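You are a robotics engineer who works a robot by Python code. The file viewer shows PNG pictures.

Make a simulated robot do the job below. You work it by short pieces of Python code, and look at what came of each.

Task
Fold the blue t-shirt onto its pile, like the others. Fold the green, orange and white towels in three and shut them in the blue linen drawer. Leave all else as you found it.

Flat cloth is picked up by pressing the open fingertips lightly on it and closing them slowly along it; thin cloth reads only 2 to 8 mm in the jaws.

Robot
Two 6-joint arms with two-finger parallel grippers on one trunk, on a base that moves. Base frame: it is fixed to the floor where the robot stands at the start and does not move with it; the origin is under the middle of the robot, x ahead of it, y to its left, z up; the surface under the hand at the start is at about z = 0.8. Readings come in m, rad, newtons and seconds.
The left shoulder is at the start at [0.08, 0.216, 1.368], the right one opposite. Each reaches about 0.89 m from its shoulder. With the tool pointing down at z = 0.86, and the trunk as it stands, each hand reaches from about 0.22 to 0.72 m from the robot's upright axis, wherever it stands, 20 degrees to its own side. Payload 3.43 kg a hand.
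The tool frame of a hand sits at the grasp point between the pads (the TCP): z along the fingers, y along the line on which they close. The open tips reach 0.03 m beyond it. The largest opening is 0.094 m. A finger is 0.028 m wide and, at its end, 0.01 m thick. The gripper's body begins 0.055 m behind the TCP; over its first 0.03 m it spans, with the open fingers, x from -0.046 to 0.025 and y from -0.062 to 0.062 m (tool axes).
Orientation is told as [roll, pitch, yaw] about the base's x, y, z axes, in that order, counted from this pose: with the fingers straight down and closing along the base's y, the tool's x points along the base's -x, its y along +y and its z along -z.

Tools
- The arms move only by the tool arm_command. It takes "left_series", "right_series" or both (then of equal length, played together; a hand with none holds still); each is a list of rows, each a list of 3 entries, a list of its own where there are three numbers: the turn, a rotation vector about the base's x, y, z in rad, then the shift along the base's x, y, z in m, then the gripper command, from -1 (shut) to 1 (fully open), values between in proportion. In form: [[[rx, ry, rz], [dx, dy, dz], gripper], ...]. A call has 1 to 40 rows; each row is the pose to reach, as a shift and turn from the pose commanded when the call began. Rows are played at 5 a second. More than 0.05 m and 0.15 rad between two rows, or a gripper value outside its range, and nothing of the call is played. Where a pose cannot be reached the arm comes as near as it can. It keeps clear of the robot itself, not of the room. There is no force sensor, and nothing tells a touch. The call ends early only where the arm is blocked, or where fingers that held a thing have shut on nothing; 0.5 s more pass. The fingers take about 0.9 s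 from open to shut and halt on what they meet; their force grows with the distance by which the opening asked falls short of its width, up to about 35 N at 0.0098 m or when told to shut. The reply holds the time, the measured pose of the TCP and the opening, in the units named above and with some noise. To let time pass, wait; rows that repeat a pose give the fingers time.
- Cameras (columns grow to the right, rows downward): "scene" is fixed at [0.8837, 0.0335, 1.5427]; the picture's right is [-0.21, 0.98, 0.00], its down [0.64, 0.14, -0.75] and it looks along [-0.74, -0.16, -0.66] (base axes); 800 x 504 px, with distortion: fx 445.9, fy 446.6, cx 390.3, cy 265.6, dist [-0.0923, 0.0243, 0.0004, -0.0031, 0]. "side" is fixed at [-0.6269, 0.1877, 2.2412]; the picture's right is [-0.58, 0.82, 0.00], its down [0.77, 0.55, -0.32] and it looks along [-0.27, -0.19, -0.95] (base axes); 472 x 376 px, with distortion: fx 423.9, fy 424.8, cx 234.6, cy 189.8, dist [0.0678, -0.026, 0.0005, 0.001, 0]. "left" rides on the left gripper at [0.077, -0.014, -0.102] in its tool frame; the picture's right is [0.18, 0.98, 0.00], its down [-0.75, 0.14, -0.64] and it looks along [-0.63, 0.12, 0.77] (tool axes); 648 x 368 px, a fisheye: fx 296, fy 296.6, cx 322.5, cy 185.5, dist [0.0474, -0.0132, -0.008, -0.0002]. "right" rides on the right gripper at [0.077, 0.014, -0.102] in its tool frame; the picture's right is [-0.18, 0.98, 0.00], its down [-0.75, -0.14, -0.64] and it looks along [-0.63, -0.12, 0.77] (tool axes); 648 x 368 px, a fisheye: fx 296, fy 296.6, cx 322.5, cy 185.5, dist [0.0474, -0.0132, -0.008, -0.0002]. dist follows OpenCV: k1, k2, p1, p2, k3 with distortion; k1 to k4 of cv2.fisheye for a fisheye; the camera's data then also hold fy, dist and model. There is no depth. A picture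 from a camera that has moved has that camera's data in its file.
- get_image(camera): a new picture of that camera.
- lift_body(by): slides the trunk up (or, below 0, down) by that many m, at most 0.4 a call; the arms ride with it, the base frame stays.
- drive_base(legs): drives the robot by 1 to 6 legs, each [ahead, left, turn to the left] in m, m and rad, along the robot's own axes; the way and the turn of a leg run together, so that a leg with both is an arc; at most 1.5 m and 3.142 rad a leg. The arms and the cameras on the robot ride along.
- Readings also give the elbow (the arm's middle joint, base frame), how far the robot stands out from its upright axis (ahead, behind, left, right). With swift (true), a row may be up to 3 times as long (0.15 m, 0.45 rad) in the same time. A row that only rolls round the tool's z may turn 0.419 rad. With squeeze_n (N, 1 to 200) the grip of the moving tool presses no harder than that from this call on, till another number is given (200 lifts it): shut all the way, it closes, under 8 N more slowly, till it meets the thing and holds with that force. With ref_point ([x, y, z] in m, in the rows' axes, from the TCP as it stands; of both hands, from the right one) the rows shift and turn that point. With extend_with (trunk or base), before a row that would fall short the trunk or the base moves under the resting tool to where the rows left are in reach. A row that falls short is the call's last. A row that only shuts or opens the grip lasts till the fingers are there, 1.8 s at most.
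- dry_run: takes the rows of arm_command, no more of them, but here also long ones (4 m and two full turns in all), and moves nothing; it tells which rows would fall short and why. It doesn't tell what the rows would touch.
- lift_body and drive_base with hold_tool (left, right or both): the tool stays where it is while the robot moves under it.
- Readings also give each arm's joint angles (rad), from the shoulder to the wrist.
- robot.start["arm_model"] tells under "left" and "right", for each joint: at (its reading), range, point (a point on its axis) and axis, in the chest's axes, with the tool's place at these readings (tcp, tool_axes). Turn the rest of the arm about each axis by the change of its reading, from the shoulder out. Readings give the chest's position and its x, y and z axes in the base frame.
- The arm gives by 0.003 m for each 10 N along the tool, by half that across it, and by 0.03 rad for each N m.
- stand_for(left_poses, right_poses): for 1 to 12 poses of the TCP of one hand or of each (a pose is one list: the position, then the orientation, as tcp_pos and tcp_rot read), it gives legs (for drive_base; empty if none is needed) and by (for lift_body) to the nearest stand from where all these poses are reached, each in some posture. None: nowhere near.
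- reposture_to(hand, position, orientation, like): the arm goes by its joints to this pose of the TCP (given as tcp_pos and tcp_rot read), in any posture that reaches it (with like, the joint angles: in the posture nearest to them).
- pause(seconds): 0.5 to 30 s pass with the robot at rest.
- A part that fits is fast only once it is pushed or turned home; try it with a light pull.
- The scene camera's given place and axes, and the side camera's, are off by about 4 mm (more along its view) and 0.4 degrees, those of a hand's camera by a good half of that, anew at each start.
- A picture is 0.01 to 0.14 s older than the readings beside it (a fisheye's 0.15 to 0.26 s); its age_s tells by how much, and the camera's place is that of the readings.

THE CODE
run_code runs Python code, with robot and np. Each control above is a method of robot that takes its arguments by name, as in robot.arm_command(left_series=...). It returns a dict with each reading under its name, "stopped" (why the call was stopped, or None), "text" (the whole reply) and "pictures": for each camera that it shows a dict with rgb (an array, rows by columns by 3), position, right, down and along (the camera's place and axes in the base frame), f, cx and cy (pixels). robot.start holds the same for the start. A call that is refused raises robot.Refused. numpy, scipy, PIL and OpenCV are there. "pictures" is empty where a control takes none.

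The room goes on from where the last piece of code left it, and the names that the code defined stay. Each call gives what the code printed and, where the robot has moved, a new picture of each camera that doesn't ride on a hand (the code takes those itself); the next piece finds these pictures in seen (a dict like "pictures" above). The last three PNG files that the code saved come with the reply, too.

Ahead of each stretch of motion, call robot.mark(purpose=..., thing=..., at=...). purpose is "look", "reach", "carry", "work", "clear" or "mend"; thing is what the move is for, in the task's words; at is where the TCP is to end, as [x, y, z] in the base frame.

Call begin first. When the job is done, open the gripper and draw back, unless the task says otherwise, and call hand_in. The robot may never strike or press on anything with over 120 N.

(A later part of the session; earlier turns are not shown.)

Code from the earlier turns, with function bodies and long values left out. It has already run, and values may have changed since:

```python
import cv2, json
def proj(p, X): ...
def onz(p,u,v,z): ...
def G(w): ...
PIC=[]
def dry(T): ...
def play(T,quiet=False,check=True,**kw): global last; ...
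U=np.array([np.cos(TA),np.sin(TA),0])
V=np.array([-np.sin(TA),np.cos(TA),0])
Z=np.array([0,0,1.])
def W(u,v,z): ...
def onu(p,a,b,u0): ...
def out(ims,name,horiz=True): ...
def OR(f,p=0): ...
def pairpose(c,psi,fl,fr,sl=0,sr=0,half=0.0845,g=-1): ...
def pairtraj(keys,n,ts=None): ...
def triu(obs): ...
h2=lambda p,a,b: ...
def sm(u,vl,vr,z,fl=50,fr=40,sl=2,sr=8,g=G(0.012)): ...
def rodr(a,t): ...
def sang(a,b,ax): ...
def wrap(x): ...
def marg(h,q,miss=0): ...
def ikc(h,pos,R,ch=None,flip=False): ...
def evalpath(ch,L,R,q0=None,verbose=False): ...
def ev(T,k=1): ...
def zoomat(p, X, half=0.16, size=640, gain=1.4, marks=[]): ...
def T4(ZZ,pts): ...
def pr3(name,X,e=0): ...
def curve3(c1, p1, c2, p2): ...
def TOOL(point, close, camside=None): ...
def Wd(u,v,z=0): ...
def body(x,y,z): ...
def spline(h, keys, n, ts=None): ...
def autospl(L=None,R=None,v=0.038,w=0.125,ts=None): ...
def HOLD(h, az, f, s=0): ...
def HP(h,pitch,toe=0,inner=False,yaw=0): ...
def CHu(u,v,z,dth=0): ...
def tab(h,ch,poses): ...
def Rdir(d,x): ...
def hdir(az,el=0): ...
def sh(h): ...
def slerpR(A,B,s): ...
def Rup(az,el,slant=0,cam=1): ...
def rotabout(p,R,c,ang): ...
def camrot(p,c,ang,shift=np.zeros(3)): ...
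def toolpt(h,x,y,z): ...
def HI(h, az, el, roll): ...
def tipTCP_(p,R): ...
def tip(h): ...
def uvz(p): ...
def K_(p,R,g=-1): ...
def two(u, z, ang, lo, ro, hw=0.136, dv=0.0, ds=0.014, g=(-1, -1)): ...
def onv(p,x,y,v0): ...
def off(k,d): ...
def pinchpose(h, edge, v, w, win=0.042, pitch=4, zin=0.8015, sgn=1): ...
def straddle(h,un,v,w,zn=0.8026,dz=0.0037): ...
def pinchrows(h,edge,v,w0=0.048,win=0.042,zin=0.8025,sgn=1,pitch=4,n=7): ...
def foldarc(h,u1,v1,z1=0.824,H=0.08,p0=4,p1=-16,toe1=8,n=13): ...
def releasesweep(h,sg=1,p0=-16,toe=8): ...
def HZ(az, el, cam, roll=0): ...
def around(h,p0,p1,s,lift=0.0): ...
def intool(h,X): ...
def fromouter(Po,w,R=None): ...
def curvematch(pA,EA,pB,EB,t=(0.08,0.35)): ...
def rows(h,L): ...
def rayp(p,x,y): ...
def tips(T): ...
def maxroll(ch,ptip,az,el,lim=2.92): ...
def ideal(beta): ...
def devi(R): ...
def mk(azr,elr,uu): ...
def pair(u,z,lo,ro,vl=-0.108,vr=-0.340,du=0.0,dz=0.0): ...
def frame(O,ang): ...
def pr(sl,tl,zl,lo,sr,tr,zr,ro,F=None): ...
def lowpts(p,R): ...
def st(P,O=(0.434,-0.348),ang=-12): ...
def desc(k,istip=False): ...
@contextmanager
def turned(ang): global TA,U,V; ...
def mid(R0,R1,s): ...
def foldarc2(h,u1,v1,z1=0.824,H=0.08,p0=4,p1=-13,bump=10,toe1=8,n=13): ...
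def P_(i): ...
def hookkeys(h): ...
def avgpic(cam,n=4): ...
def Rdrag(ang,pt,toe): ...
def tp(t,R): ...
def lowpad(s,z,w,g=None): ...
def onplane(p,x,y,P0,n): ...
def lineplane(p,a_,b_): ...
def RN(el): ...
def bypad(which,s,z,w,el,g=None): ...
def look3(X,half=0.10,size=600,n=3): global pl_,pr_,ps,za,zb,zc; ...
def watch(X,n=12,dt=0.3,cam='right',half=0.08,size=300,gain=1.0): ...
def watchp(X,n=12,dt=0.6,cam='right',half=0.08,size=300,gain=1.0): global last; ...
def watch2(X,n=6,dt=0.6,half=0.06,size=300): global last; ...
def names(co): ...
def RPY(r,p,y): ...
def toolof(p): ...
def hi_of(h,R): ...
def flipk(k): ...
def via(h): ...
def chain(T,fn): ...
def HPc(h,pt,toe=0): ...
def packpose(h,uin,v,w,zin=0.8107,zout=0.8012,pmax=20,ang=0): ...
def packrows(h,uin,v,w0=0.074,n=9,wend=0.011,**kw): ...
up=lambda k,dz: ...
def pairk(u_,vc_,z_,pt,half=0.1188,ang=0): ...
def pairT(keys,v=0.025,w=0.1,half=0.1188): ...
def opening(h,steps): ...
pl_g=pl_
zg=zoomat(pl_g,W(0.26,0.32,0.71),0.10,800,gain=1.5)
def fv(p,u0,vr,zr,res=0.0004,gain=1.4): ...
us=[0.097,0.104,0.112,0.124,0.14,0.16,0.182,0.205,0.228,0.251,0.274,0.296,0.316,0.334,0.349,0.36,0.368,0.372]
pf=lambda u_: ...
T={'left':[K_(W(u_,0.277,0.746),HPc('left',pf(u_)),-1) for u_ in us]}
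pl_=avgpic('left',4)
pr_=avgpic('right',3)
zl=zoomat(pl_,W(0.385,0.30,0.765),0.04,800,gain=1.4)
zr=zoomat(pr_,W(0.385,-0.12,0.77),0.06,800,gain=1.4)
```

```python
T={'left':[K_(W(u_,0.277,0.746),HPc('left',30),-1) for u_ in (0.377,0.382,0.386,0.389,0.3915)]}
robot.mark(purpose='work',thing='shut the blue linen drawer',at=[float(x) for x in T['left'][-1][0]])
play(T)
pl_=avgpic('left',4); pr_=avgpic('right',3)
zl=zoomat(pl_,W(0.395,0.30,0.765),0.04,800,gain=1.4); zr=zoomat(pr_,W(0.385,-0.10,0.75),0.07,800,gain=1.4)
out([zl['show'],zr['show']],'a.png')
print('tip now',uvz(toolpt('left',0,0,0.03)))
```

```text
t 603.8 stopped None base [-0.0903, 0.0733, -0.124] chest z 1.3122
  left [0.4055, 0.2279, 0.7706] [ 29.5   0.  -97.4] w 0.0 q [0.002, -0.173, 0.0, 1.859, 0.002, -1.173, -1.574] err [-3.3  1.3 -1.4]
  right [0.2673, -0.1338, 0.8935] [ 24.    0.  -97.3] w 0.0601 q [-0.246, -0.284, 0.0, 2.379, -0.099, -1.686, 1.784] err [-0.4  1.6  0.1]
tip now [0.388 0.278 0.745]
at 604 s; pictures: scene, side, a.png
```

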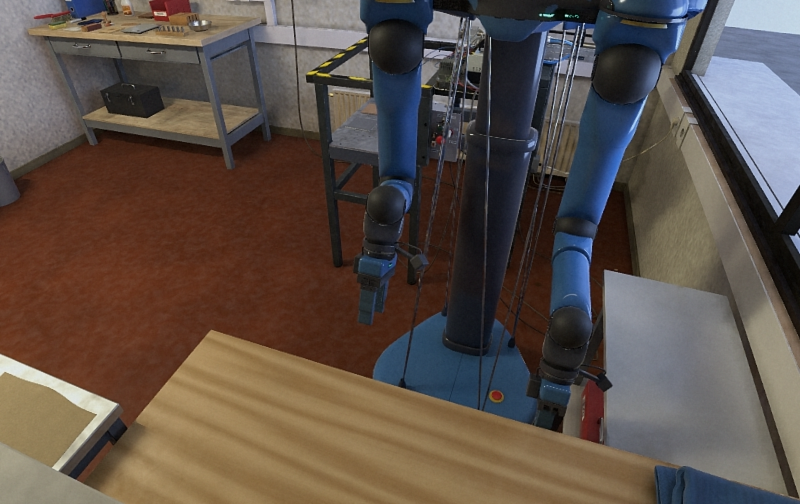

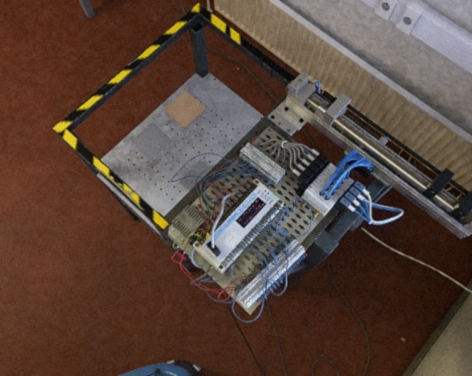

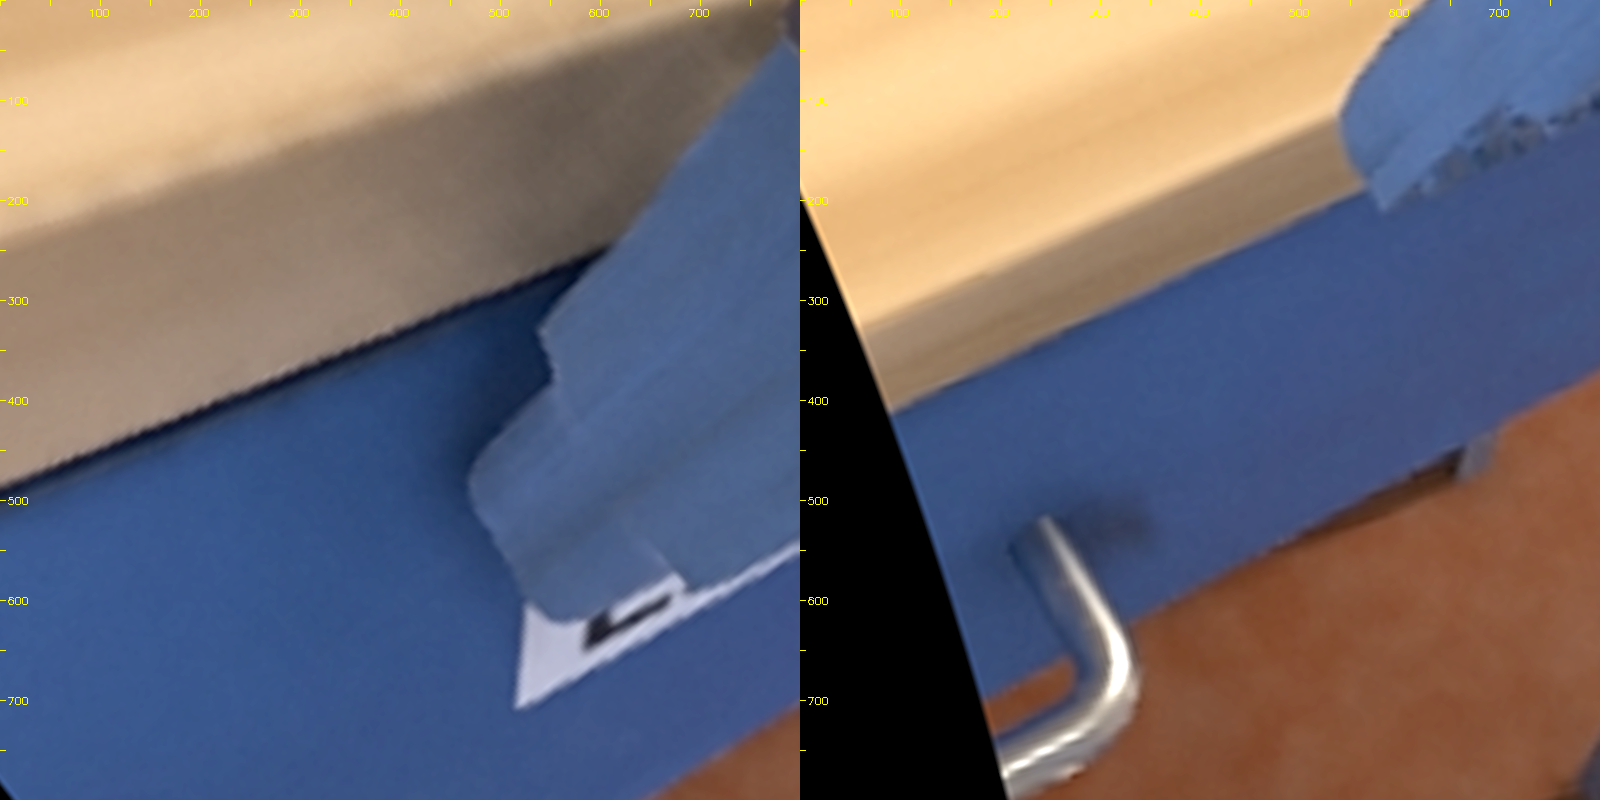

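```python
T=autospl(L=[K_(W(0.36,0.277,0.749),HPc('left',30),-1),K_(W(0.31,0.277,0.79),HPc('left',28),G(0.025)),K_(W(0.28,0.277,0.862),HPc('left',25),G(0.06))],v=0.024,w=0.1)
T['left']+=[T['left'][-1]]
print(ev(T),dry(T))
robot.mark(purpose='clear',thing='blue linen drawer',at=[float(x) for x in T['left'][-1][0]])
play(T)
last=robot.pause(seconds=1.5)
pl_=avgpic('left',3); pr_=avgpic('right',3); ps=avgpic('scene',3)
out([np.hstack([pl_['rgb'],pr_['rgb']])],'b.png')
zr=zoomat(pr_,W(0.385,-0.10,0.75),0.07,800,gain=1.4)
print('handle foot',uvz(onz(zr,228,535,0.7105)))
first=robot.start['pictures']['scene']['rgb']
out([first,ps['rgb']],'a.png'); out([zr['show']],'c.png')
```

```text
9 rows err 0.000 marg 0.15 gap 0.224 env 0.051 table every row is in reach
t 605.8 stopped None base [-0.0902, 0.0733, -0.124] chest z 1.3121
  left [0.2999, 0.2419, 0.8885] [ 25.1  -0.3 -97.4] w 0.0597 q [0.009, -0.375, 0.0, 2.423, 0.009, -1.609, -1.578] err [-0.7  1.4 -0.7]
  right [0.2681, -0.1338, 0.8931] [ 24.    0.  -97.3] w 0.0601 q [-0.246, -0.284, 0.0, 2.379, -0.099, -1.686, 1.784] err [ 0.4  1.6 -0.3]
handle foot [ 0.397 -0.068  0.71 ]
at 607 s; pictures: scene, side, b.png, a.png, c.png
```

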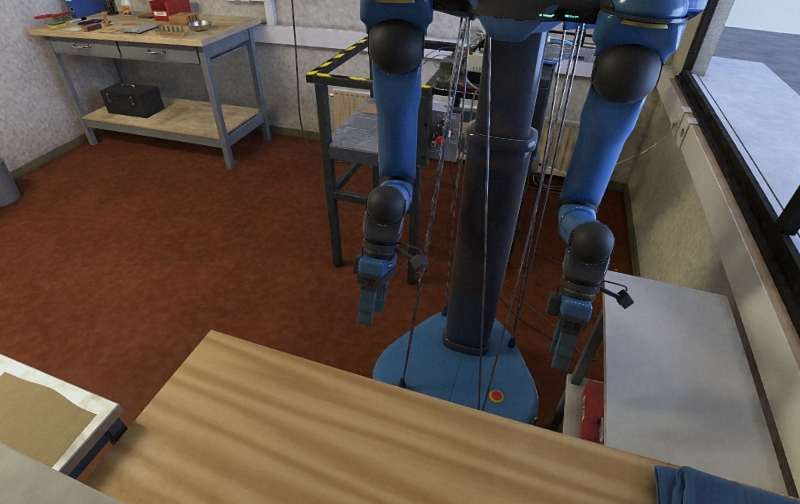

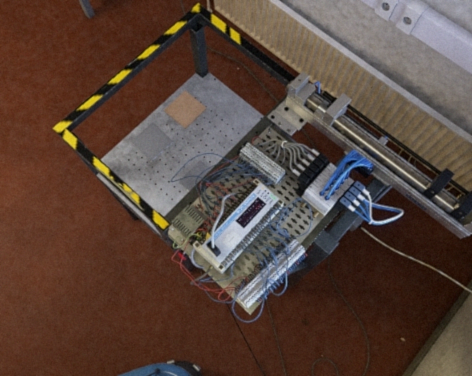

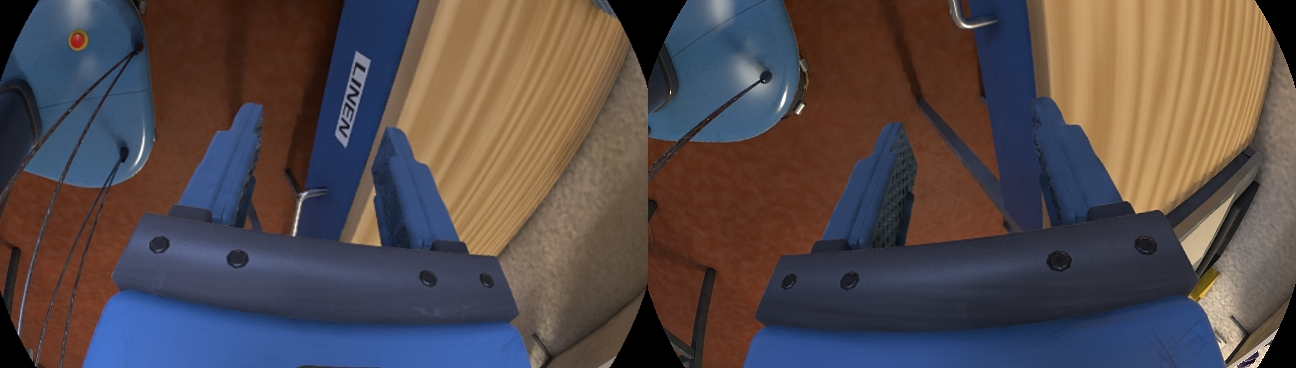

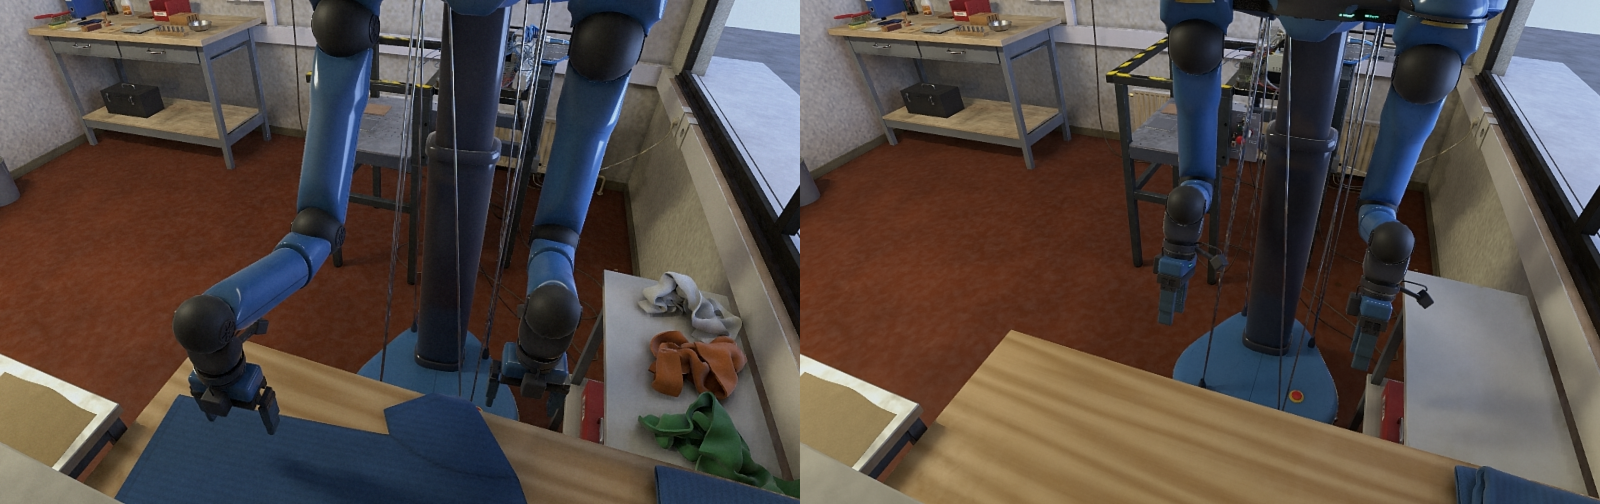

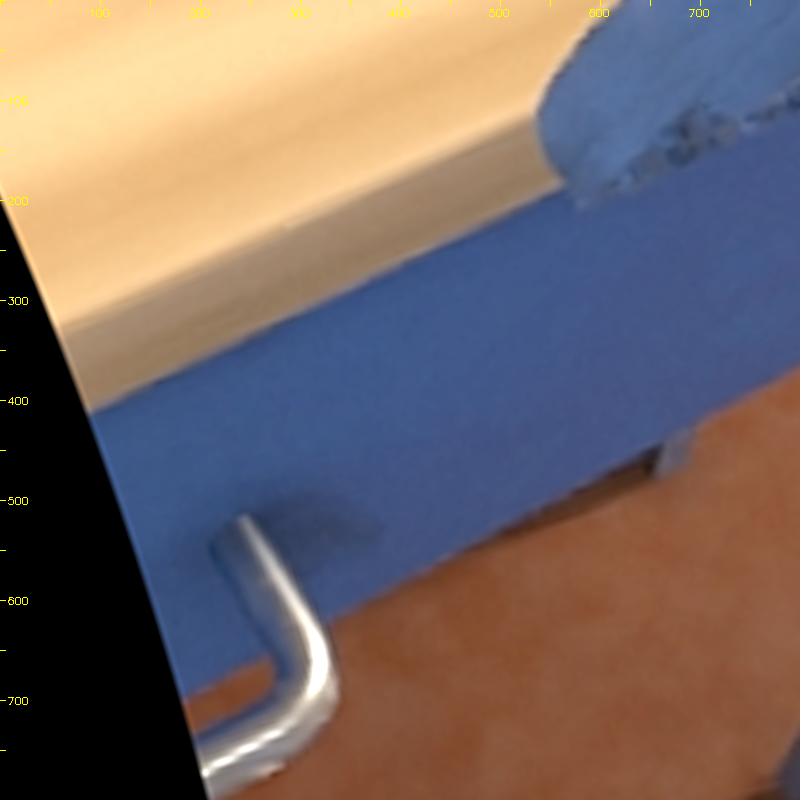

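```python
S0=W(0.6,0.61,0.87); best=[]
for i,p in enumerate(PIC):
    if p.get('model')!='fisheye' or i<60: continue
    q=proj(p,S0); o=np.asarray(p['position'])
    if 60<q[0]<590 and 25<q[1]<200 and not (230<q[0]<420 and q[1]>90): best.append((i,round(float(np.linalg.norm(o-S0)),2),round(float(o[2]),2)))
print(best[:12],best[-12:])
sc=[i for i,p in enumerate(PIC) if p['rgb'].shape[:2]==(504,800) and i>130]
a=PIC[sc[0]]['rgb'][440:,630:]; b=ps['rgb'][440:,630:]
ids=[best[0][0],best[len(best)//2][0],best[-1][0]]
out([zoomat(PIC[i],S0,0.25,560,gain=1.3)['show'] for i in ids],'a.png')
out([cv2.resize(x,None,fx=5,fy=5,interpolation=cv2.INTER_CUBIC) for x in (a,b)],'b.png'); print(ids,sc[0])
```

```text
[(122, 0.87, 1.25), (125, 0.81, 1.25), (299, 0.81, 1.34), (301, 0.81, 1.34), (302, 0.81, 1.34), (304, 0.81, 1.34), (305, 0.81, 1.34), (336, 1.11, 1.13), (337, 1.11, 1.13), (338, 1.11, 1.13), (363, 1.11, 1.13), (364, 1.11, 1.13)] [(379, 1.11, 1.13), (380, 1.11, 1.13), (381, 1.11, 1.13), (382, 1.11, 1.13), (383, 1.11, 1.13), (384, 1.11, 1.13), (385, 1.11, 1.13), (386, 1.11, 1.13), (387, 1.11, 1.13), (388, 1.11, 1.13), (389, 1.11, 1.13), (390, 1.11, 1.13)]
[122, 376, 390] 132
at 607 s; pictures: a.png, b.png
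```

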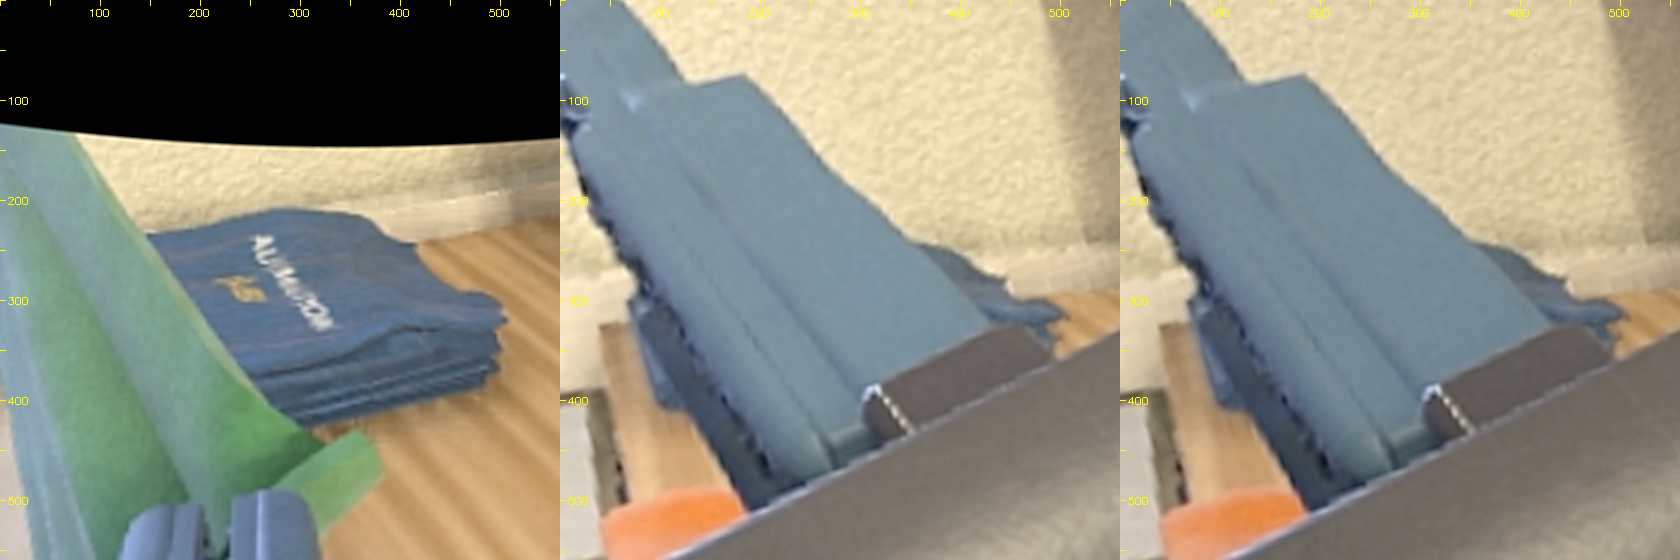

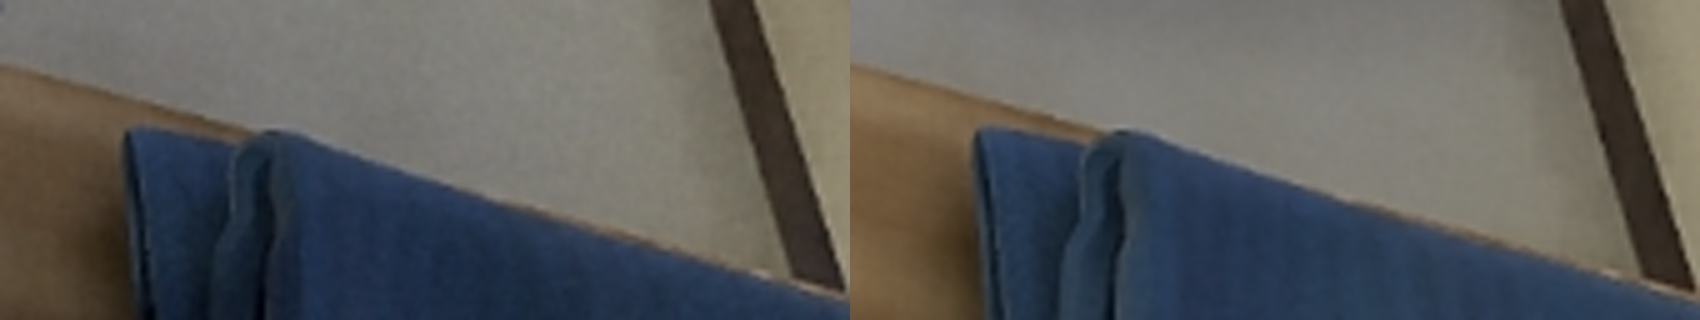

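Request:
hand_in()

```text
Handed in.
```

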